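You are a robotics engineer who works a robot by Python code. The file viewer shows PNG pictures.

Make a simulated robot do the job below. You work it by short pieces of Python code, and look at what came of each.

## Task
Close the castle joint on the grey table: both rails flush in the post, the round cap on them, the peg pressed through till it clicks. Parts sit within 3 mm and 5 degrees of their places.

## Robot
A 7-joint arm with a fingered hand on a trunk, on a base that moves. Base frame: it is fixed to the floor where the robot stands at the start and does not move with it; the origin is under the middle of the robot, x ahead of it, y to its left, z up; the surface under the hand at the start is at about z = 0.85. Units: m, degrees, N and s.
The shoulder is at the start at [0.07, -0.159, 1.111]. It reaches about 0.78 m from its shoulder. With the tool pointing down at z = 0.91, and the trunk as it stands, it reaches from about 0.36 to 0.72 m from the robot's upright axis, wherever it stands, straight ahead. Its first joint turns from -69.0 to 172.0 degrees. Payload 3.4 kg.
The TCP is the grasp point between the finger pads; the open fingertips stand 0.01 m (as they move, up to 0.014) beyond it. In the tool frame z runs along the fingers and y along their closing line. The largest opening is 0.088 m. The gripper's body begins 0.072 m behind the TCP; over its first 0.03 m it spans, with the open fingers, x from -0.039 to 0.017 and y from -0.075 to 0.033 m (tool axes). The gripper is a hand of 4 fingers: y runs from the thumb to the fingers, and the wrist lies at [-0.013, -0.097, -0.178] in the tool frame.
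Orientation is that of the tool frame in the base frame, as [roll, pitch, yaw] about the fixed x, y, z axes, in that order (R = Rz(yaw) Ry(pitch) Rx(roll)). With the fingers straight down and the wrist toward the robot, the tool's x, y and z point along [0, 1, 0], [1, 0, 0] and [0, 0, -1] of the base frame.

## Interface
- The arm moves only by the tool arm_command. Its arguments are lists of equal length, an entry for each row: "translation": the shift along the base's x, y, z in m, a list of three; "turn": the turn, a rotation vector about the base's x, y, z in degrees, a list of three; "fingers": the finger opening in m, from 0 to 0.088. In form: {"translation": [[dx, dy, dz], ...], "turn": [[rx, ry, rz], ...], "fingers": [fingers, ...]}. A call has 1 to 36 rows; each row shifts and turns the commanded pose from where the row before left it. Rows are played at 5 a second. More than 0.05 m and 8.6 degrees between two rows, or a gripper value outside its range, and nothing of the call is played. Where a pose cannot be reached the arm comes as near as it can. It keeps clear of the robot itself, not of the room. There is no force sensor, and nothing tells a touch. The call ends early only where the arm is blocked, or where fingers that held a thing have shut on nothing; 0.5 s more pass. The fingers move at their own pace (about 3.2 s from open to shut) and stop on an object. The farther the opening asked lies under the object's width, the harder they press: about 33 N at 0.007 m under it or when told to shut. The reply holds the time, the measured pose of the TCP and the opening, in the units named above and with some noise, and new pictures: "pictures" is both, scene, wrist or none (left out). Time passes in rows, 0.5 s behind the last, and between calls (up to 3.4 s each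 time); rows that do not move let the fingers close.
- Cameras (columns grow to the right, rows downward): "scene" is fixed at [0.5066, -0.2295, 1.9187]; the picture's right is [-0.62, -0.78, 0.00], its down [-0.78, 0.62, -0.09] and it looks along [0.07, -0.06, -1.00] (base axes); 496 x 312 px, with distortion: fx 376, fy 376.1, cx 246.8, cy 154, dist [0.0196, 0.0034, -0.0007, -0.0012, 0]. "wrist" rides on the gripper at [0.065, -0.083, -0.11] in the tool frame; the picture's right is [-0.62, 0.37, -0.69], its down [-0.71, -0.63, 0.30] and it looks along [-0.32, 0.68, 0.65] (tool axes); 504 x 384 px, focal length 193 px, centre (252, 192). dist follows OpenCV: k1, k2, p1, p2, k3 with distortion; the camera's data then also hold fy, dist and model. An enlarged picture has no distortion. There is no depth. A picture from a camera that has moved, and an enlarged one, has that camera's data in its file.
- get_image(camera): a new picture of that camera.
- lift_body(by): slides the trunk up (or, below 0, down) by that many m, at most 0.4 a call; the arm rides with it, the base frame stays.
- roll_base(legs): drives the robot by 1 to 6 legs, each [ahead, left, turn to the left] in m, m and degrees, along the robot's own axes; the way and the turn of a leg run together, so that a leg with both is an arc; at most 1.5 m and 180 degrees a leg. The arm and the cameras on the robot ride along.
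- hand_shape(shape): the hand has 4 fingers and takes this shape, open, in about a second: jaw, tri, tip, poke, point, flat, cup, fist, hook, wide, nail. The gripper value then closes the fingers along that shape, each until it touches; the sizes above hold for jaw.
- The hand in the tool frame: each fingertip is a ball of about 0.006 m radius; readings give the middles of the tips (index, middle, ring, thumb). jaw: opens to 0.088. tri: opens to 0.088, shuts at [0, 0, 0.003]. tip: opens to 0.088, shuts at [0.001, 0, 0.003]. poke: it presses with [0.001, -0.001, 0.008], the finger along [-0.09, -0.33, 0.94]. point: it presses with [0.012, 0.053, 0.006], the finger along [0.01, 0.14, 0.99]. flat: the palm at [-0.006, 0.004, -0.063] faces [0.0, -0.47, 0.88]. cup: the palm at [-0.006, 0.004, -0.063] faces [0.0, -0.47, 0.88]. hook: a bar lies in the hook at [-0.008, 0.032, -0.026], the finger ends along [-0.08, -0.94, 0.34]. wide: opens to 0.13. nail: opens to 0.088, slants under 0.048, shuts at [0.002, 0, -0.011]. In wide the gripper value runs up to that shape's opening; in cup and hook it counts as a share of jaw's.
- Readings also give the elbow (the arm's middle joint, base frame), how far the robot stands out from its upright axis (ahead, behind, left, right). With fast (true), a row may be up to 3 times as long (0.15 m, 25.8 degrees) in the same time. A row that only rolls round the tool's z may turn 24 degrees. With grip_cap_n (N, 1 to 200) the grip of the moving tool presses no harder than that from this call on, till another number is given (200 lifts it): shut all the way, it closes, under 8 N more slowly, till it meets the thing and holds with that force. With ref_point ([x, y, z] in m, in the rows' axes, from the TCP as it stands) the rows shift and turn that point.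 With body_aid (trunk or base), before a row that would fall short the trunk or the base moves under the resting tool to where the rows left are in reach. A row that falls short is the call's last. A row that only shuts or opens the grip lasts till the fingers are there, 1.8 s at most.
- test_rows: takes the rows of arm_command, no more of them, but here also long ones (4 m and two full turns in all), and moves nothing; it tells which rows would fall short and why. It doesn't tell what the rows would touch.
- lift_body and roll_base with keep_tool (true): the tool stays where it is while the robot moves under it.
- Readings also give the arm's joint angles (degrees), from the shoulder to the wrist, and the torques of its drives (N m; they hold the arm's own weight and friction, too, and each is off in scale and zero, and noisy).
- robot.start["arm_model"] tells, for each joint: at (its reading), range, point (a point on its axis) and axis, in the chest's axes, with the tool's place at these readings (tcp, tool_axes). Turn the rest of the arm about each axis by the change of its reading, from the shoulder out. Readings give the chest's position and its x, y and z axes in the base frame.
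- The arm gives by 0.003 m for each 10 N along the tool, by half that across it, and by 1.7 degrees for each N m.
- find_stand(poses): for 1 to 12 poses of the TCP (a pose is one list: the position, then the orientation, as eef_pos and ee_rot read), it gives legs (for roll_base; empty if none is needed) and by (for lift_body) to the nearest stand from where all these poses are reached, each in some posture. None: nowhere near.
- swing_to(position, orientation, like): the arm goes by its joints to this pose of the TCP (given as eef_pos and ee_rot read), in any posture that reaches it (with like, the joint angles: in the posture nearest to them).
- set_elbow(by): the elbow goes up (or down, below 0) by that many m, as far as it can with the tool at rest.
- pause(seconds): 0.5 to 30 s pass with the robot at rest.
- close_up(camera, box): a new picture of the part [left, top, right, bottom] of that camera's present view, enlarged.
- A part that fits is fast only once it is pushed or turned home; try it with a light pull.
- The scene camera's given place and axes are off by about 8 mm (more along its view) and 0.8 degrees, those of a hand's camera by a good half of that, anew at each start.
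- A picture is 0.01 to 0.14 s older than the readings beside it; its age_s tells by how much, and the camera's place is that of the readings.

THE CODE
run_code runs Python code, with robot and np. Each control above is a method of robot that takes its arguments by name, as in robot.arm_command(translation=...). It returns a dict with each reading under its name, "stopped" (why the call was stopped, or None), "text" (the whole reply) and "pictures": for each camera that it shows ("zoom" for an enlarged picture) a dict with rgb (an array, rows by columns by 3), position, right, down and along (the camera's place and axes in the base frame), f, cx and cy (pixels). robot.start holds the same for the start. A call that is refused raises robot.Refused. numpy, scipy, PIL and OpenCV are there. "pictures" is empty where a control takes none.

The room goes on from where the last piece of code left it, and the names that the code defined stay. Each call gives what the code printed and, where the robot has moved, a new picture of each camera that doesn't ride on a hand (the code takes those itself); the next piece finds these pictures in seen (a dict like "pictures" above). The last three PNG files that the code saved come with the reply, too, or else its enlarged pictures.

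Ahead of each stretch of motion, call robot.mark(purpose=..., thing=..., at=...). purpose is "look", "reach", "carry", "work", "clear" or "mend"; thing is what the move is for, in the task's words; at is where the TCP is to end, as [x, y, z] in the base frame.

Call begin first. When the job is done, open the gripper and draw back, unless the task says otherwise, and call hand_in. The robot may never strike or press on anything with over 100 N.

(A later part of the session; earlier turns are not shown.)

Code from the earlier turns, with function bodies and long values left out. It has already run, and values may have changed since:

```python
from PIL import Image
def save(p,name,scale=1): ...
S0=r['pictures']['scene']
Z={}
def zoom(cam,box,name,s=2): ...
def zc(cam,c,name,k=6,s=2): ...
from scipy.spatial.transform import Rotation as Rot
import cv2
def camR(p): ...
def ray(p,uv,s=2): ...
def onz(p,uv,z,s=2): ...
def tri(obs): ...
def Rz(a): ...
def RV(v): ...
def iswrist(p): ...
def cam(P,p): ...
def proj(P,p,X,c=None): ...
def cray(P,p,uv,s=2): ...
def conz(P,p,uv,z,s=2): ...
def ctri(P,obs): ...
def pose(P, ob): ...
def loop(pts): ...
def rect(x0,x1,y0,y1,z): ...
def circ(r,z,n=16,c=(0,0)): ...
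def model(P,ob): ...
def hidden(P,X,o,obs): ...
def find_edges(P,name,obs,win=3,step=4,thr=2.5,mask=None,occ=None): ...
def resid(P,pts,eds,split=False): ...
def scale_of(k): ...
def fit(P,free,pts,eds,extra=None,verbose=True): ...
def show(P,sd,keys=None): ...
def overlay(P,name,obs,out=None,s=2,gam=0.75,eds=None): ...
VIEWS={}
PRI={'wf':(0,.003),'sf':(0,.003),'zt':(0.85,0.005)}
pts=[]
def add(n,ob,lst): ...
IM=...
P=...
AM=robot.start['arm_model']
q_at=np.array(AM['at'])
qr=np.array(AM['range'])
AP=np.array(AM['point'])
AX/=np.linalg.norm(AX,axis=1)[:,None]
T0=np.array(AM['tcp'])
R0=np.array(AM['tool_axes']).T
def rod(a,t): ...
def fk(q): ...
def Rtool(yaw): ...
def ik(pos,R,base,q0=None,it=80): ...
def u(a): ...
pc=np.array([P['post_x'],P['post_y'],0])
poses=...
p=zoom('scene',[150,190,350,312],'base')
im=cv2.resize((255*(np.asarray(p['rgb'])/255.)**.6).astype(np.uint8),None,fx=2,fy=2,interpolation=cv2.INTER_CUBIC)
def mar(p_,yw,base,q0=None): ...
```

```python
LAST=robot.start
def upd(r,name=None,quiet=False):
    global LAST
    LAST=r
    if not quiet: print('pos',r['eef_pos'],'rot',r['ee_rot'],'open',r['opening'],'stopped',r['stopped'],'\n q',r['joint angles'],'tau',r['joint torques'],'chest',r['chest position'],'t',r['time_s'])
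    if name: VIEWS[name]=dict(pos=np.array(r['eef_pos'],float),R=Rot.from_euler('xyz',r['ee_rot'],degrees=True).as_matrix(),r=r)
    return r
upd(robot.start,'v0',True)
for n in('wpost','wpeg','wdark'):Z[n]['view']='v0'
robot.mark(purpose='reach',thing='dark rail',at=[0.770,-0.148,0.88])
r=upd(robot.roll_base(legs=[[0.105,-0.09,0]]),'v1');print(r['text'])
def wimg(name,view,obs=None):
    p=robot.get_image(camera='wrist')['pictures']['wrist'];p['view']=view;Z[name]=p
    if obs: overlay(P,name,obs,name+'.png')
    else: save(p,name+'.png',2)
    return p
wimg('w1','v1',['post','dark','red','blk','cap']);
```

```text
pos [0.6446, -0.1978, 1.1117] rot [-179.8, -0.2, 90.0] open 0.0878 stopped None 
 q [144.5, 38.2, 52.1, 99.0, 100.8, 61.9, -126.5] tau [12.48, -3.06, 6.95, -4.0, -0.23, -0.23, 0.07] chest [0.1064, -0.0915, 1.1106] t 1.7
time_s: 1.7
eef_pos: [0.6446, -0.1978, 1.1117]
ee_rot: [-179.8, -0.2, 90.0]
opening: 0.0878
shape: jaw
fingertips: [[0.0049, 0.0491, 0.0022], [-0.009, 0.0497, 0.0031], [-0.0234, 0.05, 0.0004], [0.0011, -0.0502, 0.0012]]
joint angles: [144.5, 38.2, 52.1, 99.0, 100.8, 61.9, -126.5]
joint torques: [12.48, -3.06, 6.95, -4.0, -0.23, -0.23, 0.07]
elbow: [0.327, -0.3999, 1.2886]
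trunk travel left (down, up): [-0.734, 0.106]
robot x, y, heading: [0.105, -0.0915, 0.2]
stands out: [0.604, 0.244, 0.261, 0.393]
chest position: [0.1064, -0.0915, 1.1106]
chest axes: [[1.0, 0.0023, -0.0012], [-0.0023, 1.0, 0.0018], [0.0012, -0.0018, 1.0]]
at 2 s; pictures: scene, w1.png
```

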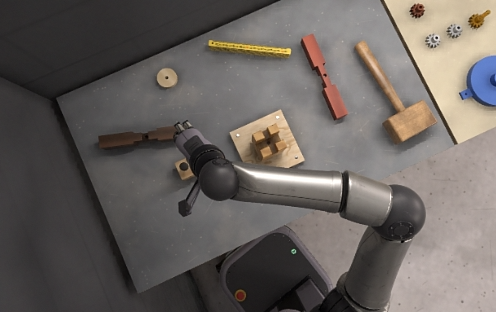

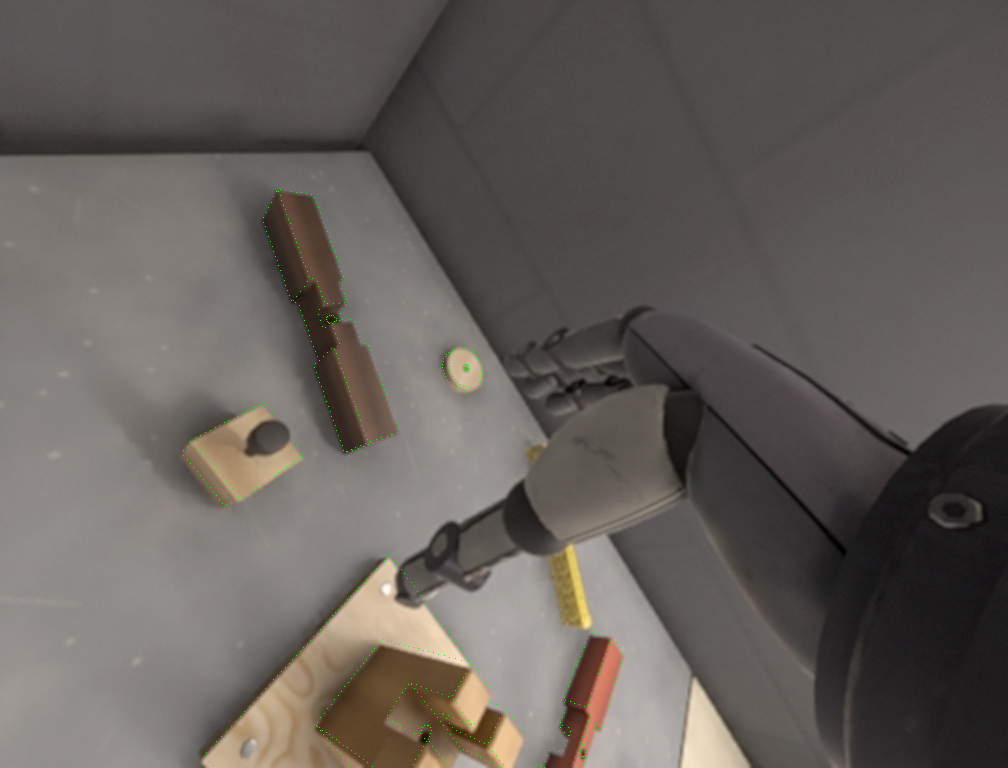

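```python
HAND_OPEN=[[(495,350),(560,318),(640,298),(760,335),(910,425),(1008,395),(1008,768),(805,768),(810,675),(720,580),(675,515),(560,565),(515,562),(490,597),(445,595),(420,615),(388,605),(388,560),(440,512),(500,490),(530,450),(552,425),(520,402)]]
def newview(v,st=.0006,sr=.12):
    for a in'xyz':
        P[v+'_t'+a]=P[v+'_r'+a]=0.;PRI[v+'_t'+a]=(0,st);PRI[v+'_r'+a]=(0,sr)
def tozoom(polys,p):
    k=p['f']/193.2
    return [[(2*((x/2-252)*k+p['cx']),2*((y/2-192)*k+p['cy'])) for x,y in poly] for poly in polys]
def wz(name,view,c,k,obs=None,mask=None):
    w,h=504/k/2,384/k/2;c=[min(max(c[0]/2,w),504-w),min(max(c[1]/2,h),384-h)]
    p=robot.close_up(camera='wrist',box=[c[0]-w,c[1]-h,c[0]+w,c[1]+h])['pictures']['zoom'];p['view']=view;Z[name]=p
    if obs:IM[name]=(obs,tozoom(mask,p) if mask else None)
    return p
ED={}
def reedge(names,win,step=7):
    for n in names: ED[n]=find_edges(P,n,IM[n][0],win=win,step=step,mask=IM[n][1])
def eds_of(names=None): return sum([ED[n] for n in (names or ED)],[])
def vk(v): return [v+'_'+t+a for t in'tr' for a in'xyz']
reedge(list(IM),1.5,8)
newview('v0');newview('v1')
wz('w1a','v1',(330,320),2.6,['dark','blk'],HAND_OPEN);wz('w1b','v1',(245,455),6,['blk']);wz('w1c','v1',(464,369),6,['cap'],HAND_OPEN);wz('w1d','v1',(365,660),3,['post'],HAND_OPEN);wz('w1e','v1',(585,700),5,['red'])
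N1=['w1a','w1b','w1c','w1d','w1e']
def align(v,names,wins=(7,4,2)):
    global P
    sv={k:PRI[k] for k in vk(v)}
    for k in sv:PRI[k]=(0,sv[k][1]*10)
    for w in wins:
        reedge(names,w);P,sd=fit(P,vk(v),[],eds_of(names))
    PRI.update(sv);reedge(names,1.5);show(P,sd)
align('v1',N1)
FIX={'cap_a','p_s'}
import time;t=time.time()
P,sd=fit(P,[k for k in P if k not in FIX],pts,eds_of());show(P,sd);print(time.time()-t)
overlay(P,'w1a',['dark','blk']);overlay(P,'w1c',['cap']);overlay(P,'w1d',['post'])
```

```text
n 749 rms 1.987 med 0.279
n 933 rms 0.643 med 0.169
n 921 rms 0.426 med 0.158
v1_tx=2.49(0.06), v1_ty=1.20(0.05), v1_tz=-0.14(0.08), v1_rx=-0.11(0.01), v1_ry=-0.05(0.02), v1_rz=0.04(0.01)
n 3501 rms 0.364 med 0.158
zt=851.74(3.52), wf=1.29(0.76), sf=-4.84(2.62), post_x=569.54(3.73), post_y=-354.65(3.38), post_a=76.46(0.23), p_h=32.82(0.18), p_a=11.25(0.07), p_b=8.22(0.06), p_H=140.12(0.97), p_c=1.11(0.17), p_cv=2.33(0.57), p_fw=89.76(0.54), p_fn=103.89(0.72), p_t=17.70(0.23), p_hp=79.77(0.44), p_rh=4.47(0.07), dark_x=794.85(3.82), dark_y=-108.11(3.40), dark_a=59.70(0.23), d_L=124.48(0.69), d_w=16.84(0.10), d_s=33.38(0.20), d_n=10.88(0.08), d_H=48.76(0.29), d_g=8.82(0.10), d_d=30.67(0.30), d_rh=4.81(0.10), red_x=625.11(4.10), red_y=-605.57(4.05), red_a=-16.06(0.23), r_L=124.86(0.69), r_w=16.91(0.10), r_s=33.55(0.20), r_n=7.95(0.07), r_H=34.71(0.21), r_g=12.02(0.12), r_d=17.86(0.21), r_rh=4.91(0.08), blk_x=656.10(3.65), blk_y=-144.61(3.24), blk_a=76.40(0.24), b_h=24.92(0.14), b_H=49.38(0.32), cap_x=901.22(4.08), cap_y=-253.05(3.60), c_R=28.12(0.16), c_H=13.69(0.22), c_rh=4.40(0.10), stx=-1.27(3.15), srx=0.47(0.03), wtx=0.24(2.90), wrx=-0.25(0.17), sty=0.89(3.65), sry=0.23(0.03), wty=-0.60(3.01), wry=0.30(0.11), stz=8.55(5.88), srz=-0.18(0.23), wtz=1.18(4.11),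 wrz=0.35(0.17), v0_tx=-0.52(0.54), v0_rx=0.05(0.08), v0_ty=-0.40(0.53), v0_ry=0.03(0.08), v0_tz=0.06(0.43), v0_rz=-0.06(0.08), v1_tx=0.61(0.54), v1_rx=-0.06(0.08), v1_ty=0.54(0.53), v1_ry=-0.02(0.08), v1_tz=-0.03(0.43), v1_rz=-0.01(0.08)
1.918769359588623
at 2 s; pictures: ov_w1a.png, ov_w1c.png, ov_w1d.png
```

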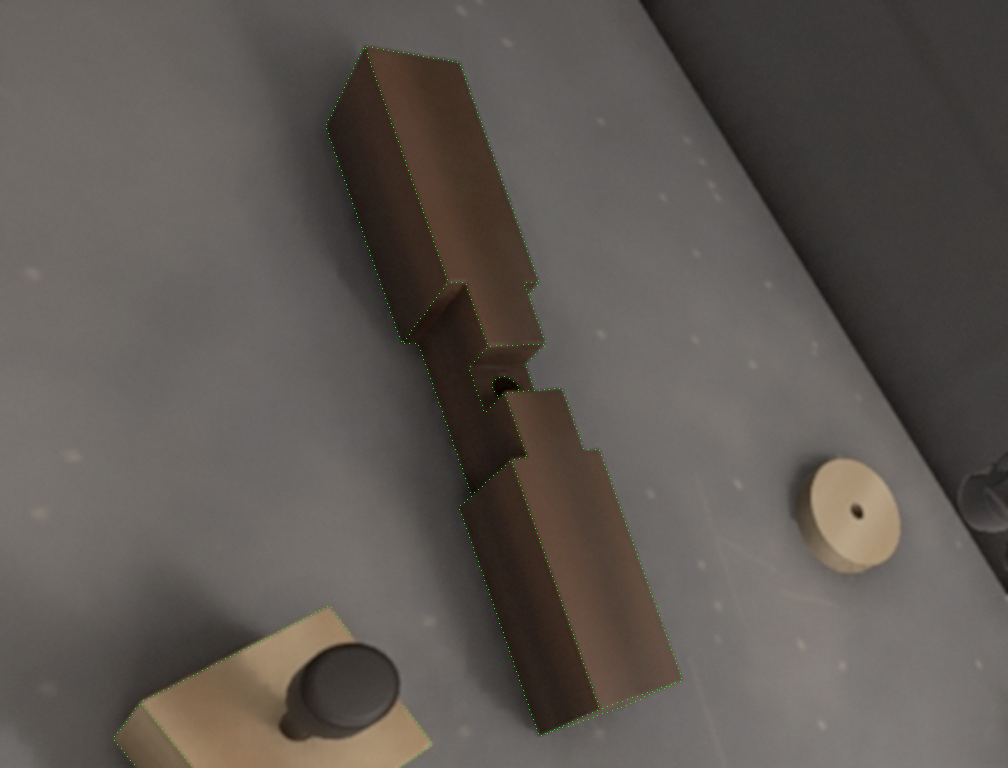

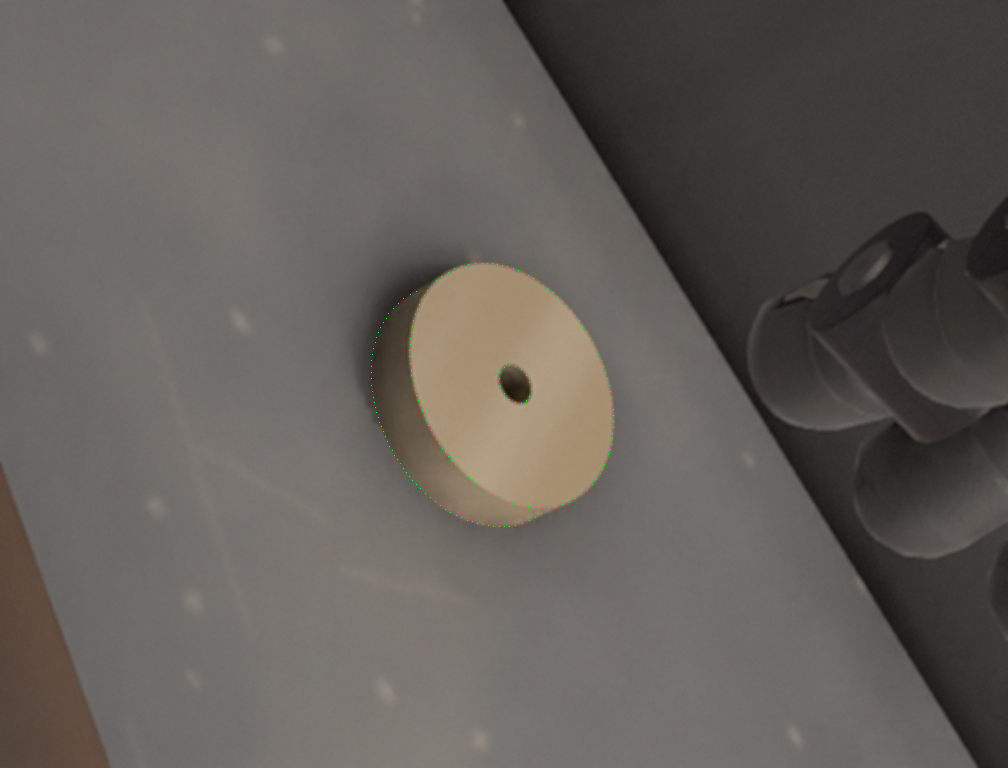

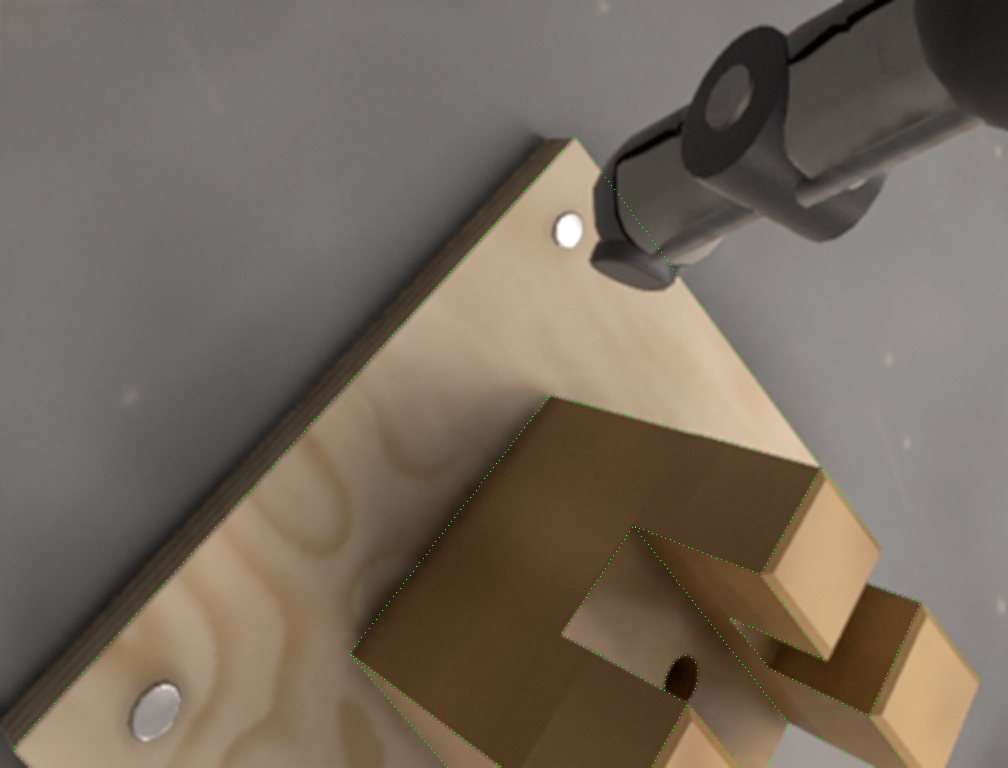

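```python
def cur(): return np.array(LAST['eef_pos'],float),Rot.from_euler('xyz',LAST['ee_rot'],degrees=True).as_matrix()
GRIP=0.088
from scipy.interpolate import make_interp_spline
def plan(wps,R1=None,g=None,vmax=0.04,amax=7.5,nmin=2,rspan=(0,1),gspan=(0,1),start=None,blend=0.03):
    p0,Rc=start or cur();W=[p0]+[np.array(w,float) for w in wps]
    D=[W[0]]
    for i in range(1,len(W)-1):
        a,b,c=W[i-1],W[i],W[i+1];r1=min(blend,np.linalg.norm(a-b)/2);r2=min(blend,np.linalg.norm(c-b)/2)
        s=b+(a-b)/np.linalg.norm(a-b)*r1;e=b+(c-b)/np.linalg.norm(c-b)*r2
        D+=[(1-t)**2*s+2*t*(1-t)*b+t*t*e for t in np.linspace(0,1,12)]
    D=np.array(D+[W[-1]]);s=np.r_[0,np.cumsum(np.linalg.norm(np.diff(D,axis=0),axis=1)+1e-9)]
    rv=np.zeros(3) if R1 is None else np.degrees(Rot.from_matrix(R1@Rc.T).as_rotvec())
    n=nmin
    while True:
        k=np.arange(n)+.5;v=np.minimum(1,np.minimum(k,n-k)/2.0);f=np.r_[0,np.cumsum(v)]/v.sum()
        X=np.stack([np.interp(f*s[-1],s,D[:,i]) for i in range(3)],1);fr=np.clip((f-rspan[0])/(rspan[1]-rspan[0]),0,1)
        T=np.diff(X,axis=0);A=np.diff(fr)[:,None]*rv
        if np.linalg.norm(T,axis=1).max()<=vmax and np.linalg.norm(A,axis=1).max()<=amax:break
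        n+=1
    g1=GRIP if g is None else g;G=GRIP+(g1-GRIP)*np.clip((f[1:]-gspan[0])/(gspan[1]-gspan[0]),0,1)
    return dict(translation=T.round(6).tolist(),turn=A.round(4).tolist(),fingers=G.round(4).tolist())
def run(rows,name=None,test=True,**kw):
    global GRIP
    if test:
        t=robot.test_rows(**rows)['text'];print('test:',t)
        if not OKTEST(t): print('NOT RUN');return None
    r=robot.arm_command(**rows,**kw);GRIP=rows['fingers'][-1];print(len(rows['fingers']),'rows');return upd(r,name)
gp=np.array([P['dark_x'],P['dark_y'],0])-0.050*u(P['dark_a'])
rows=plan([gp+[0,0,0.96],gp+[0,0,0.925]],Rtool(P['dark_a']),0.06,rspan=(0,.85),gspan=(0,.85))
t=robot.test_rows(**rows);print(t)
```

```text
{'stopped': None, 'text': 'every row is in reach\nfingertips at the last pose, as now bent (base frame): [[0.813, -0.17, 0.926], [0.807, -0.183, 0.925], [0.8, -0.195, 0.928], [0.725, -0.125, 0.926]]', 'every row is in reach': '', 'fingertips at the last pose, as now bent (base frame)': [[0.813, -0.17, 0.926], [0.807, -0.183, 0.925], [0.8, -0.195, 0.928], [0.725, -0.125, 0.926]], 'pictures': {}}
at 2 s; pictures: scene
```

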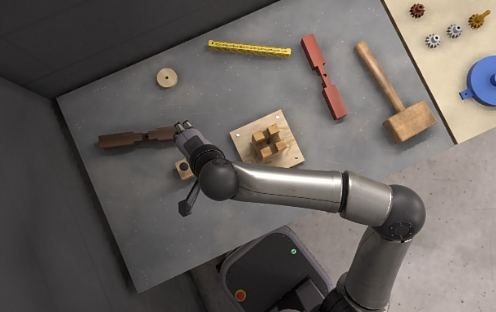

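```python
OKTEST=lambda t:t.startswith('every row is in reach')
robot.mark(purpose='reach',thing='dark rail',at=(gp+[0,0,0.885]).round(4).tolist())
run(rows,'v2',test=False);print(LAST['fingertips'],gp)
newview('v2')
p=wimg('w2','v2',['post','dark','red','blk','cap']);
```

```text
8 rows
pos [0.7685, -0.1505, 0.9284] rot [179.8, -0.1, 60.2] open 0.0588 stopped None 
 q [112.6, 7.0, 43.7, 62.1, 92.7, 58.1, -94.1] tau [19.05, 0.06, 4.77, -3.7, -0.31, -0.03, 0.11] chest [0.1056, -0.0896, 1.1107] t 4.5
[[0.0049, 0.0364, 0.0032], [-0.009, 0.0358, 0.0043], [-0.0239, 0.037, 0.0006], [0.0001, -0.0369, 0.0018]] [ 0.7696 -0.1513  0.    ]
at 5 s; pictures: scene, w2.png
```

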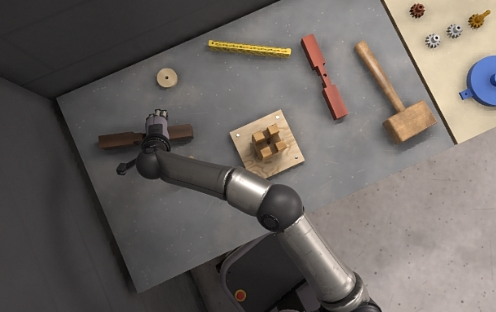

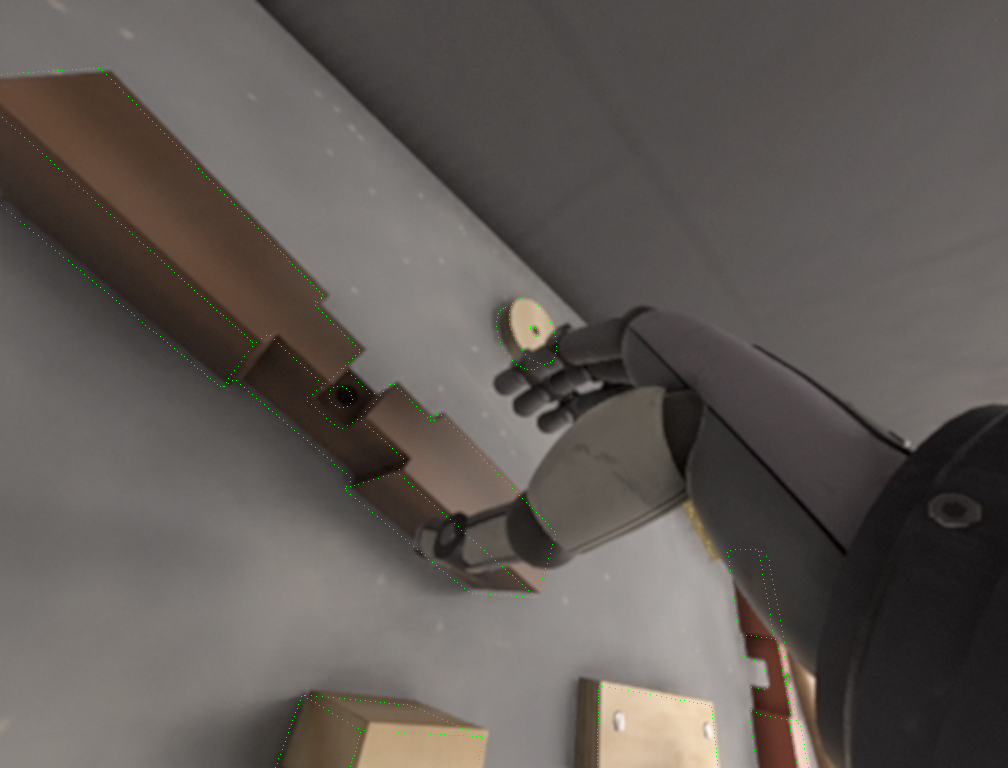

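```python
HAND=[[(485,370),(545,325),(640,298),(760,335),(910,425),(1008,395),(1008,768),(805,768),(810,685),(720,580),(675,515),(560,580),(470,590),(405,555),(410,515),(450,505),(500,490),(530,450),(530,430),(495,405)]]
wz('w2a','v2',(200,220),2.4,['dark'],HAND);wz('w2b','v2',(380,440),2.6,['dark'],HAND);wz('w2c','v2',(525,350),6,['cap'],HAND);wz('w2d','v2',(385,730),4,['blk']);wz('w2e','v2',(690,700),4,['post','red'],HAND)
N2=['w2a','w2b','w2c','w2d','w2e']
align('v2',N2,(9,5,2))
P,sd=fit(P,[k for k in P if k not in FIX],pts,eds_of());show(P,sd)
def tips_ov(name,view,obs):
    overlay(P,name,obs,'ov_'+name+'.png');im=np.array(Image.open('ov_'+name+'.png'));V=VIEWS[view];p=dict(Z[name]);p['view']=None;c=cam(P,p)
    for f in V['r']['fingertips']:
        X=V['pos']+V['R']@np.array(f);q=proj(P,p,X)*2;rr=2*c[2]*0.006/((X-c[0])@c[1][:,2]);cv2.circle(im,(int(q[0]),int(q[1])),int(rr),(255,255,0),1)
    Image.fromarray(im).save('ov_'+name+'.png')
wz('w2t','v2',(490,460),3);tips_ov('w2t','v2',['dark'])
overlay(P,'w2e',['post','red'])
```

```text
n 709 rms 2.962 med 0.496
n 901 rms 0.893 med 0.294
n 905 rms 0.603 med 0.279
v2_tx=-1.64(0.02), v2_ty=2.34(0.03), v2_tz=-0.10(0.03), v2_rx=0.02(0.01), v2_ry=-0.11(0.02), v2_rz=-0.04(0.01)
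n 4368 rms 0.365 med 0.168
zt=852.61(3.11), wf=1.20(0.63), sf=-3.32(2.58), post_x=567.46(1.40), post_y=-358.49(1.37), post_a=76.33(0.21), p_h=32.83(0.10), p_a=11.25(0.05), p_b=8.22(0.05), p_H=139.96(0.72), p_c=1.12(0.17), p_cv=2.33(0.57), p_fw=89.55(0.33), p_fn=103.70(0.52), p_t=17.27(0.10), p_hp=79.78(0.25), p_rh=4.47(0.06), dark_x=793.22(1.78), dark_y=-112.42(1.72), dark_a=59.55(0.21), d_L=124.52(0.40), d_w=16.82(0.06), d_s=33.41(0.12), d_n=10.84(0.05), d_H=48.98(0.17), d_g=8.83(0.06), d_d=30.87(0.18), d_rh=4.81(0.07), red_x=622.37(1.50), red_y=-609.38(1.44), red_a=-16.19(0.21), r_L=124.80(0.40), r_w=16.90(0.06), r_s=33.45(0.12), r_n=7.94(0.06), r_H=34.77(0.13), r_g=12.03(0.09), r_d=17.92(0.15), r_rh=4.88(0.08), blk_x=654.53(1.68), blk_y=-148.55(1.57), blk_a=76.21(0.21), b_h=24.91(0.08), b_H=49.44(0.18), cap_x=899.18(1.60), cap_y=-257.60(1.68), c_R=28.08(0.10), c_H=13.69(0.12), c_rh=4.38(0.08), stx=2.69(1.62), srx=0.44(0.02), wtx=2.37(2.30), wrx=-0.34(0.16), sty=-0.51(1.50), sry=0.24(0.03), wty=2.58(1.94), wry=0.35(0.09), stz=6.23(4.77), srz=-0.05(0.21), wtz=0.78(2.69), wrz=0.48(0.15), v0_tx=-0.33(0.48), v0_rx=0.03(0.07), v0_ty=-0.40(0.49), v0_ry=0.05(0.07), v0_tz=0.10(0.41), v0_rz=-0.06(0.07), v1_tx=0.64(0.48), v1_rx=-0.09(0.07), v1_ty=0.30(0.46), v1_ry=0.02(0.07), v1_tz=-0.02(0.40), v1_rz=-0.00(0.07), v2_tx=-0.00(0.57), v2_rx=0.02(0.07), v2_ty=0.43(0.57), v2_ry=-0.08(0.07), v2_tz=-0.01(0.51), v2_rz=-0.02(0.07)
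at 5 s; pictures: ov_w2t.png, ov_w2e.png
```

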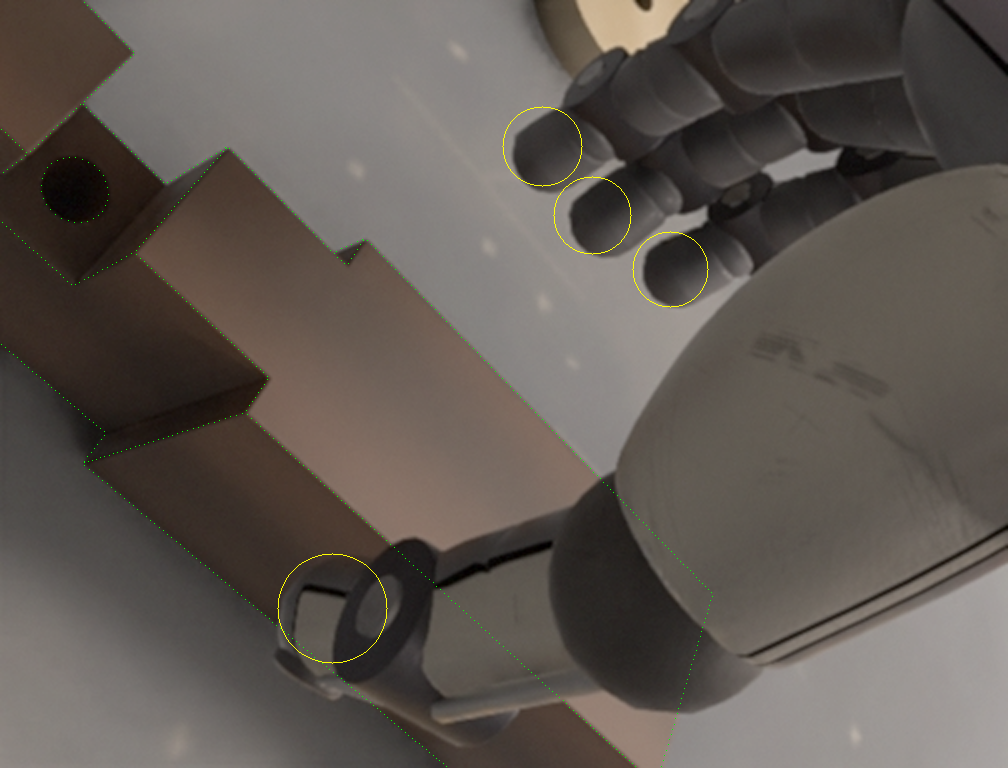

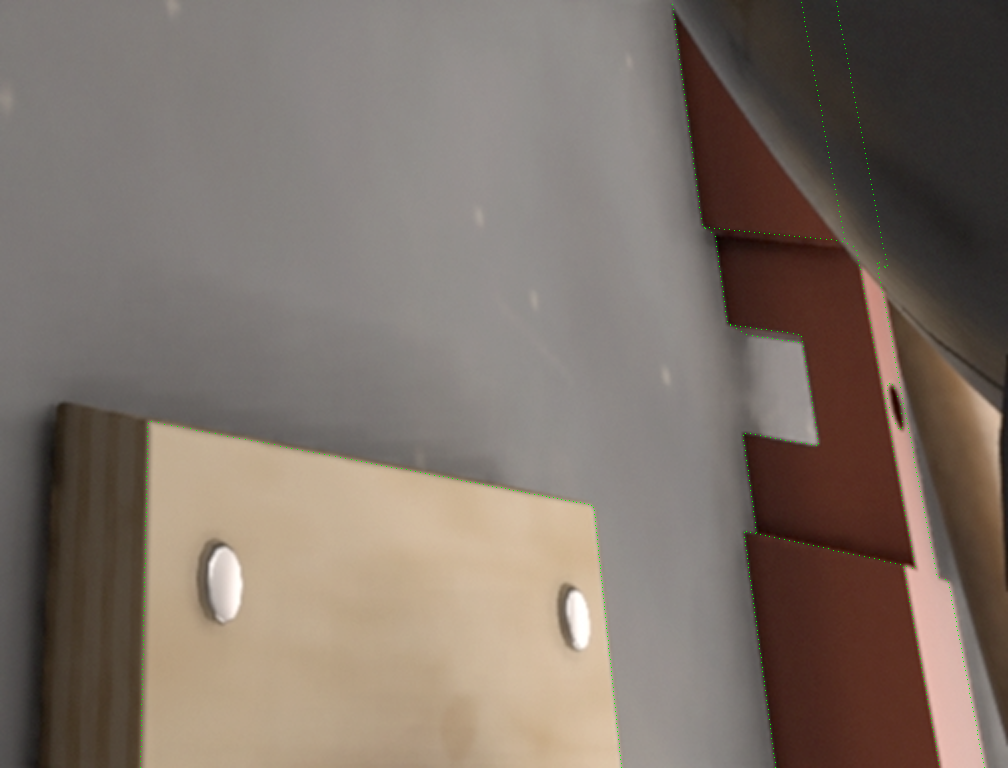

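```python
def cat(*rs): return {k:sum([r[k] for r in rs],[]) for k in rs[0]}
def hold(g,n=1): return dict(translation=[[0,0,0]]*n,turn=[[0,0,0]]*n,fingers=[g]*n)
gp=np.array([P['dark_x'],P['dark_y'],0.884])-0.0495*u(P['dark_a'])
robot.mark(purpose='reach',thing='dark rail',at=gp.round(4).tolist())
rows=cat(plan([gp],Rtool(P['dark_a']),0.05,vmax=0.02),hold(0.05),hold(0.0),hold(0.0))
run(rows,'v3');print(LAST['fingertips'],gp)
newview('v3')
p=wimg('w3','v3',['post','dark','red','blk','cap']);
```

```text
test: every row is in reach
fingertips at the last pose, as now bent (base frame): [[0.801, -0.169, 0.88], [0.794, -0.181, 0.879], [0.788, -0.193, 0.883], [0.736, -0.135, 0.881]]
7 rows
pos [0.7684, -0.1547, 0.8849] rot [-180.0, 0.4, 59.3] open 0.0249 stopped None 
 q [107.9, 6.0, 41.7, 60.7, 90.2, 55.4, -90.6] tau [19.49, 0.68, 4.26, -4.35, -0.39, -0.1, 0.12] chest [0.1056, -0.0895, 1.1107] t 7.2
[[0.0027, 0.0201, 0.0034], [-0.0105, 0.0196, 0.0033], [-0.0244, 0.0196, 0.0002], [0.0011, -0.0207, 0.0026]] [ 0.7681 -0.1551  0.884 ]
at 7 s; pictures: scene, w3.png
```

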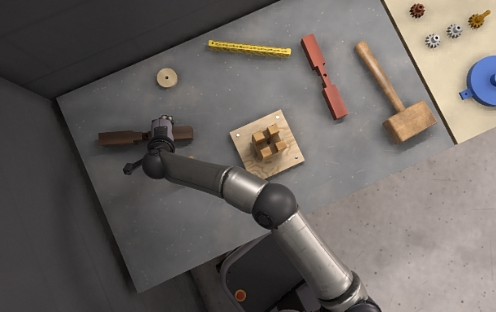

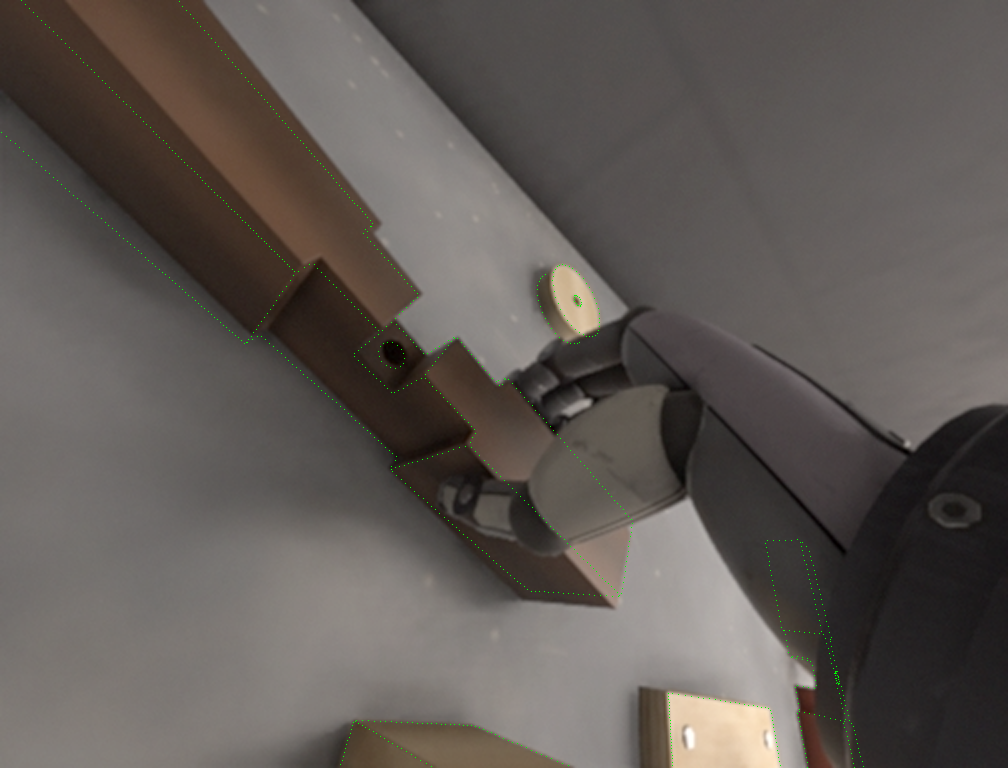

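```python
HANDC=[[(505,375),(545,335),(640,298),(760,335),(910,425),(1008,395),(1008,768),(805,768),(810,685),(720,580),(675,515),(560,565),(470,545),(428,510),(432,478),(465,468),(525,475),(550,430),(525,405)]]
def ok_(ob): return [ob+'_'+k for k in 'x y z a r p'.split()]
def setpose(ob,t,R):
    x=R[:,0];a=np.degrees(np.arctan2(x[1],x[0]))
    for i in range(3):
        v=np.degrees(Rot.from_matrix(Rz(a).T@R).as_rotvec());a+=v[2]
    P.update(zip(ok_(ob),[*t,a,v[0],v[1]]))
def toolpose(v,corr=True):
    V=VIEWS[v]
    if not corr or v+'_tx' not in P:return V['pos'],V['R']
    return V['pos']+np.array([P[v+'_t'+a] for a in'xyz']),RV([P[v+'_r'+a] for a in'xyz'])@V['R']
def inhand(ob,v):
    t,R=pose(P,ob);p,Rt=toolpose(v);return Rt.T@(t-p),Rt.T@R
def prin(ob,v):
    t,R=inhand(ob,v);print(ob,'in hand mm',(t*1000).round(2),'rot',np.degrees(Rot.from_matrix(np.diag([1,-1,-1.])@R).as_rotvec()).round(2))
def track(ob,names,wins=(12,8,5,3,1.5),free=None,thr=2.0):
    global P
    for w in wins:
        e=sum([find_edges(P,n,[ob],win=w,step=5,mask=IM[n][1],thr=thr,occ=[o for o in IM[n][0] if o!=ob]) for n in names],[])
        P,sd=fit(P,free or ok_(ob),[],e,verbose=w==wins[-1])
    show(P,sd)
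def wfull(name,v,obs,mask):
    p=robot.get_image(camera='wrist')['pictures']['wrist'];p['view']=v;Z[name]=p;IM[name]=(obs,mask)
t,R=pose(P,'dark');setpose('dark@3',gp*[1,1,0]+[0,0,P['zt']]+0.0495*u(P['dark_a']-3),Rz(P['dark_a']-3))
IM['w3']=(['dark@3'],HANDC);wz('w3a','v3',(380,370),2.5,['dark@3'],HANDC)
track('dark@3',['w3'],(6,3,1.5));track('dark@3',['w3','w3a'],(3,1.5));prin('dark@3','v3')
robot.mark(purpose='carry',thing='dark rail',at=[0.556,-0.407,0.975])
run(plan([cur()[0]+[0,0,0.04]],vmax=0.015),'v4');newview('v4');print(LAST['fingertips'])
def follow(ob0,v0,ob1,v1):
    t,R=inhand(ob0,v0);p,Rt=toolpose(v1);setpose(ob1,p+Rt@t,Rt@R)
follow('dark@3','v3','dark@4','v4');wfull('w4','v4',['dark@4'],HANDC);wz('w4a','v4',(380,370),2.5,['dark@4'],HANDC)
overlay(P,'w4',['dark@4'])
```

```text
n 262 rms 0.326 med 0.127
dark@3_x=795.14(0.12), dark@3_y=-113.63(0.16), dark@3_z=851.60(0.22), dark@3_a=56.15(0.09), dark@3_r=0.01(0.14), dark@3_p=-0.02(0.13)
n 608 rms 0.384 med 0.186
dark@3_x=794.91(0.05), dark@3_y=-113.52(0.06), dark@3_z=851.98(0.09), dark@3_a=56.16(0.06), dark@3_r=0.09(0.06), dark@3_p=-0.02(0.08)
dark@3 in hand mm [49.17  1.77 32.57] rot [ 0.1  -0.42 -3.14]
test: every row is in reach
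fingertips at the last pose, as now bent (base frame): [[0.787, -0.162, 0.92], [0.78, -0.173, 0.92], [0.772, -0.185, 0.923], [0.751, -0.143, 0.921]]
5 rows
pos [0.7672, -0.1542, 0.9245] rot [-179.8, 0.3, 59.2] open 0.0225 stopped None 
 q [112.1, 7.2, 43.7, 61.9, 92.4, 58.7, -93.8] tau [19.83, 0.56, 5.17, -4.8, -0.5, -0.16, 0.09] chest [0.1058, -0.0896, 1.1107] t 8.7
[[0.0026, 0.0197, 0.0028], [-0.0101, 0.0191, 0.0033], [-0.0244, 0.0196, 0.0002], [-0.0034, -0.021, 0.0019]]
at 9 s; pictures: scene, ov_w4.png
```

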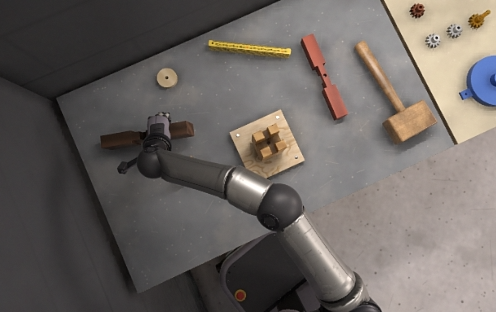

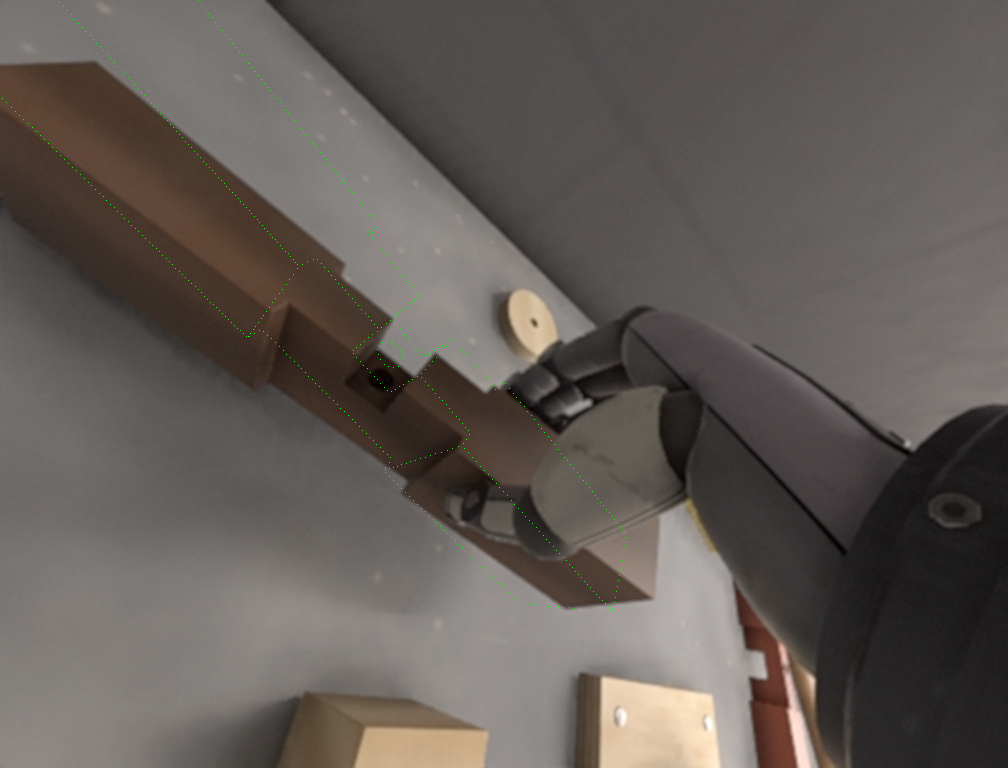

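```python
def ptfit(ob,lst,free=None):
    global P
    q=[(n,ob,compile(ex,'','eval'),uv) for n,ex,uv in lst]
    P,sd=fit(P,free or ok_(ob),q,[]);show(P,sd)
ptfit('dark@4',[('w4','d_L,-d_w,d_H',(96,62)),('w4','0,0,d_d',(380,378)),('w4','-d_L,d_w,d_H',(655,598)),('w4','-d_L,d_w,0',(566,608)),('w4','d_s,d_w,0',(254,388)),('w4','-d_s,d_w,0',(402,492)),('w4','-d_g,-d_n,d_H',(436,353))])
track('dark@4',['w4'],(3,1.5));track('dark@4',['w4','w4a'],(3,1.5));prin('dark@4','v4')
t,R=pose(P,'dark@4');p,Rt=toolpose('v4')
print('tips in rail',(((np.array(LAST['fingertips'])@Rt.T+p)-t)@R*1000).round(1))
t3,R3=pose(P,'dark@3');p3,Rt3=toolpose('v3')
print('tips in rail before',(((np.array(VIEWS['v3']['r']['fingertips'])@Rt3.T+p3)-t3)@R3*1000).round(1))
print('far bottom',t+R@[P['d_L'],0,0])
overlay(P,'w4',['dark@4'])
```

```text
n 14 rms 0.716 med 0.21
dark@4_x=784.96(0.45), dark@4_y=-121.93(0.39), dark@4_z=881.33(0.36), dark@4_a=59.10(0.19), dark@4_r=1.55(0.77), dark@4_p=13.33(0.29)
n 257 rms 0.391 med 0.244
dark@4_x=784.84(0.12), dark@4_y=-121.84(0.12), dark@4_z=880.95(0.17), dark@4_a=59.11(0.07), dark@4_r=1.58(0.16), dark@4_p=13.09(0.10)
n 601 rms 0.444 med 0.245
dark@4_x=784.74(0.05), dark@4_y=-121.71(0.05), dark@4_z=881.08(0.10), dark@4_a=59.06(0.05), dark@4_r=1.70(0.06), dark@4_p=13.15(0.06)
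dark@4 in hand mm [37.12 -1.42 43.23] rot [ 1.51 12.85 -0.16]
tips in rail [[-42.7 -20.3  32.3]
 [-54.9 -19.7  29. ]
 [-69.6 -20.2  28.8]
 [-48.7  20.4  30.8]]
tips in rail before [[-45.2 -20.8  29.5]
 [-58.4 -21.   29.7]
 [-72.2 -21.8  32.9]
 [-49.   19.9  30.3]]
far bottom [ 0.8467 -0.0175  0.8528]
at 9 s; pictures: ov_w4.png
```

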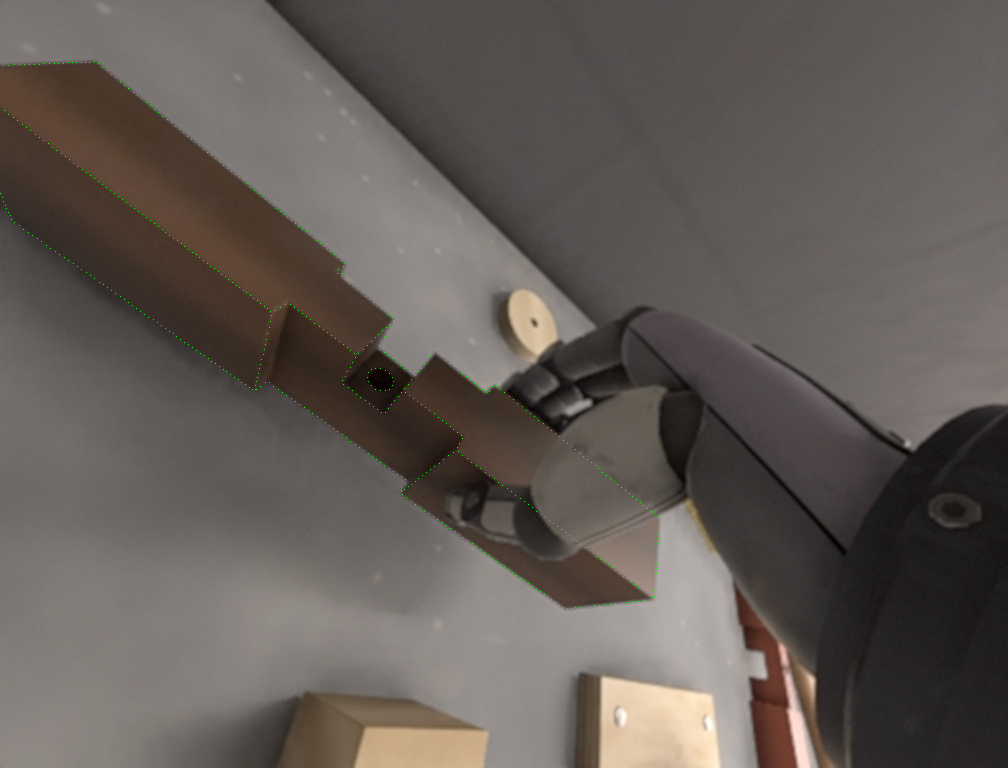

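```python
a=P['dark@4_a'];c=(t+R@[P['d_L'],0,0])-P['d_L']*u(a);c[2]=0
tg=c-0.047*u(a)+[0,0,0.885]+0.001*u(a-90)
robot.mark(purpose='mend',thing='dark rail',at=(c+0.005*u(a)+[0,0,.881]).round(4).tolist())
r1=plan([tg],vmax=0.015);print(tg)
run(cat(r1,hold(0.052)),'v5');newview('v5')
setpose('dark@5',c+[0,0,P['zt']],Rz(a));wfull('w5','v5',['dark@5'],HAND)
track('dark@5',['w5'],(6,3,1.5));prin('dark@5','v5');overlay(P,'w5',['dark@5']);print(LAST['fingertips'])
```

```text
[ 0.7594 -0.1651  0.885 ]
test: every row is in reach
fingertips at the last pose, as now bent (base frame): [[0.778, -0.172, 0.88], [0.771, -0.184, 0.881], [0.764, -0.196, 0.884], [0.74, -0.157, 0.882]]
6 rows
pos [0.7607, -0.1666, 0.8835] rot [-179.8, 0.3, 59.1] open 0.0498 stopped None 
 q [109.7, 8.4, 41.0, 65.4, 88.6, 54.8, -88.4] tau [18.09, -0.8, 4.35, -4.24, -0.31, -0.08, 0.01] chest [0.1056, -0.0896, 1.1107] t 10.8
n 248 rms 0.325 med 0.127
dark@5_x=786.06(0.12), dark@5_y=-126.12(0.16), dark@5_z=851.84(0.22), dark@5_a=55.07(0.09), dark@5_r=0.00(0.14), dark@5_p=0.07(0.13)
dark@5 in hand mm [47.92  1.08 31.41] rot [-0.18 -0.24 -4.03]
[[0.0039, 0.032, 0.0029], [-0.0102, 0.0314, 0.0039], [-0.0229, 0.032, 0.0003], [0.0004, -0.0328, 0.0024]]
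at 11 s; pictures: scene, ov_w5.png
```

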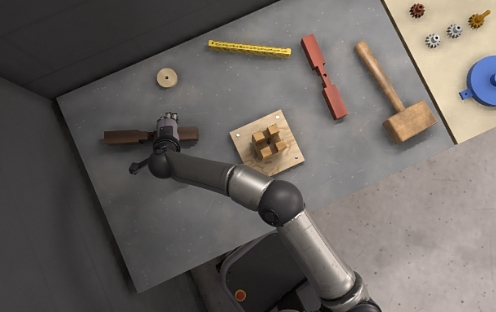

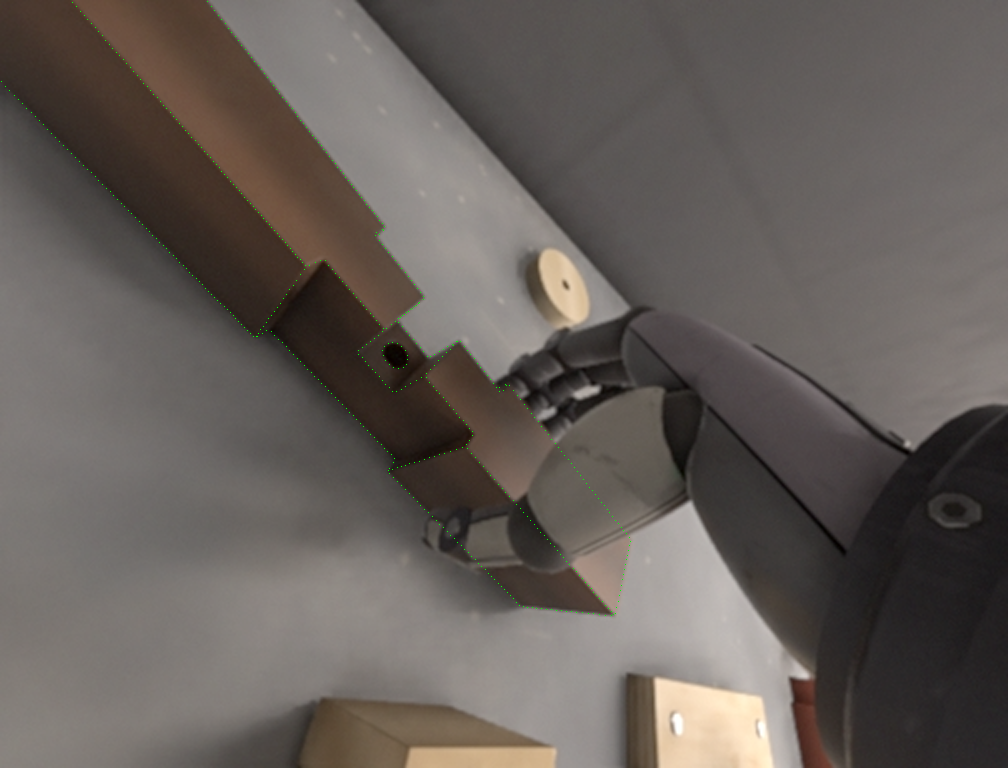

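```python
a=P['dark@5_a'];gp=np.array([P['dark@5_x'],P['dark@5_y'],0.8805])+0.005*u(a)
robot.mark(purpose='mend',thing='dark rail',at=gp.round(4).tolist())
r=run(cat(plan([gp],Rtool(a+1.5),0.042,vmax=0.025,gspan=(.6,1)),hold(0.042),hold(0.0),hold(0.0)),'v6')
if r:
    newview('v6');print(LAST['fingertips'],gp)
    setpose('dark@6',*pose(P,'dark@5'));wfull('w6','v6',['dark@6'],HANDC);wz('w6a','v6',(460,430),2.5,['dark@6'],HANDC)
    track('dark@6',['w6'],(6,3,1.5));track('dark@6',['w6','w6a'],(3,1.5));prin('dark@6','v6');tips_ov('w6a','v6',['dark@6'])
    def tipsin(ob,v):
        t,R=pose(P,ob);p,Rt=toolpose(v);print('tips in',ob,(((np.array(VIEWS[v]['r']['fingertips'])@Rt.T+p)-t)@R*1000).round(1).tolist())
    tipsin('dark@6','v6')
```

```text
test: every row is in reach
fingertips at the last pose, as now bent (base frame): [[0.818, -0.134, 0.878], [0.809, -0.147, 0.878], [0.802, -0.157, 0.881], [0.761, -0.102, 0.878]]
7 rows
pos [0.7879, -0.1194, 0.8783] rot [179.9, -0.1, 56.6] open 0.0147 stopped None 
 q [100.5, -2.8, 44.6, 42.9, 93.2, 59.9, -95.5] tau [19.93, -0.66, 3.4, -4.55, -0.33, -0.13, 0.04] chest [0.1057, -0.0896, 1.1107] t 13.9
[[0.0039, 0.0142, 0.0026], [-0.0094, 0.0137, 0.0036], [-0.0229, 0.0111, -0.0002], [0.0028, -0.0141, 0.0023]] [ 0.7889 -0.122   0.8805]
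n 61 rms 0.631 med 0.415
dark@6_x=788.69(0.38), dark@6_y=-126.21(0.35), dark@6_z=852.62(0.32), dark@6_a=53.43(0.36), dark@6_r=-2.83(0.53), dark@6_p=0.22(0.23)
n 148 rms 0.607 med 0.355
dark@6_x=787.76(0.22), dark@6_y=-125.28(0.23), dark@6_z=852.75(0.25), dark@6_a=52.10(0.22), dark@6_r=-2.64(0.24), dark@6_p=0.01(0.18)
dark@6 in hand mm [-5.03  3.08 25.55] rot [-2.54  0.22 -4.5 ]
tips in dark@6 [[9.7, -11.4, 22.5], [-3.6, -11.9, 21.4], [-17.2, -10.5, 25.3], [6.4, 16.7, 24.0]]
at 14 s; pictures: scene, ov_w6a.png
```

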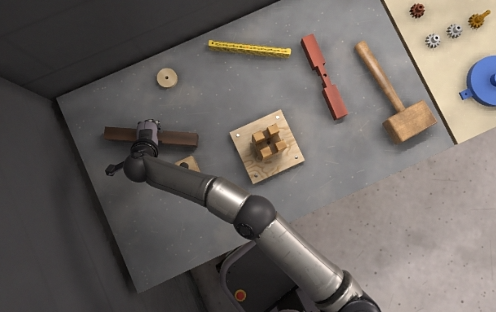

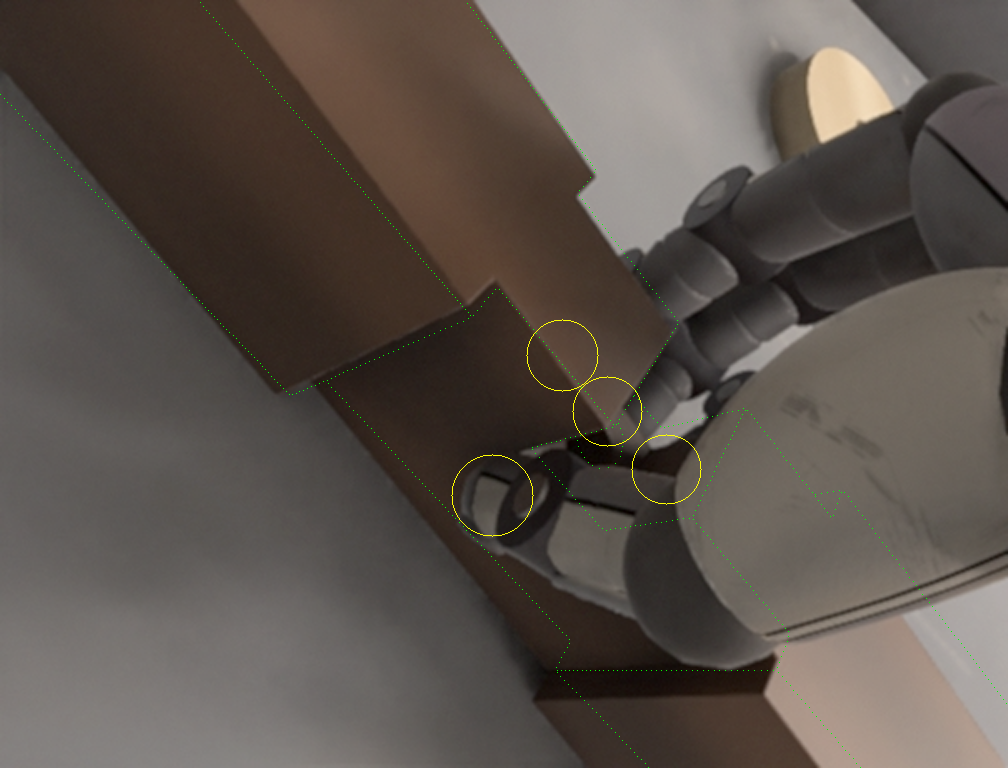

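```python
ptfit('dark@6',[('w6a','d_s,-d_w,d_H',(596,177)),('w6a','d_s,d_w,d_H',(469,304)),('w6a','d_s,d_w,0',(279,392)),('w6a','-d_s,d_w,0',(534,699)),('w6a','-d_s,d_w,d_H',(763,693)),('w6a','d_g,-d_n,d_H',(676,321))])
track('dark@6',['w6','w6a'],(4,3,1.5));prin('dark@6','v6');tips_ov('w6a','v6',['dark@6']);tipsin('dark@6','v6');overlay(P,'w6',['dark@6','blk','cap','post'])
```

```text
n 12 rms 2.122 med 0.431
dark@6_x=784.60(0.20), dark@6_y=-122.44(0.34), dark@6_z=852.91(0.36), dark@6_a=47.60(0.29), dark@6_r=-0.42(0.33), dark@6_p=0.07(0.27)
n 482 rms 0.34 med 0.206
dark@6_x=784.29(0.05), dark@6_y=-122.20(0.07), dark@6_z=852.55(0.09), dark@6_a=47.70(0.05), dark@6_r=0.00(0.06), dark@6_p=-0.03(0.06)
dark@6 in hand mm [-4.37 -1.52 25.74] rot [ 0.09  0.08 -8.9 ]
tips in dark@6 [[10.6, -14.2, 23.2], [-2.6, -15.8, 22.2], [-16.4, -15.3, 25.9], [5.1, 13.6, 23.4]]
at 14 s; pictures: ov_w6a.png, ov_w6.png
```

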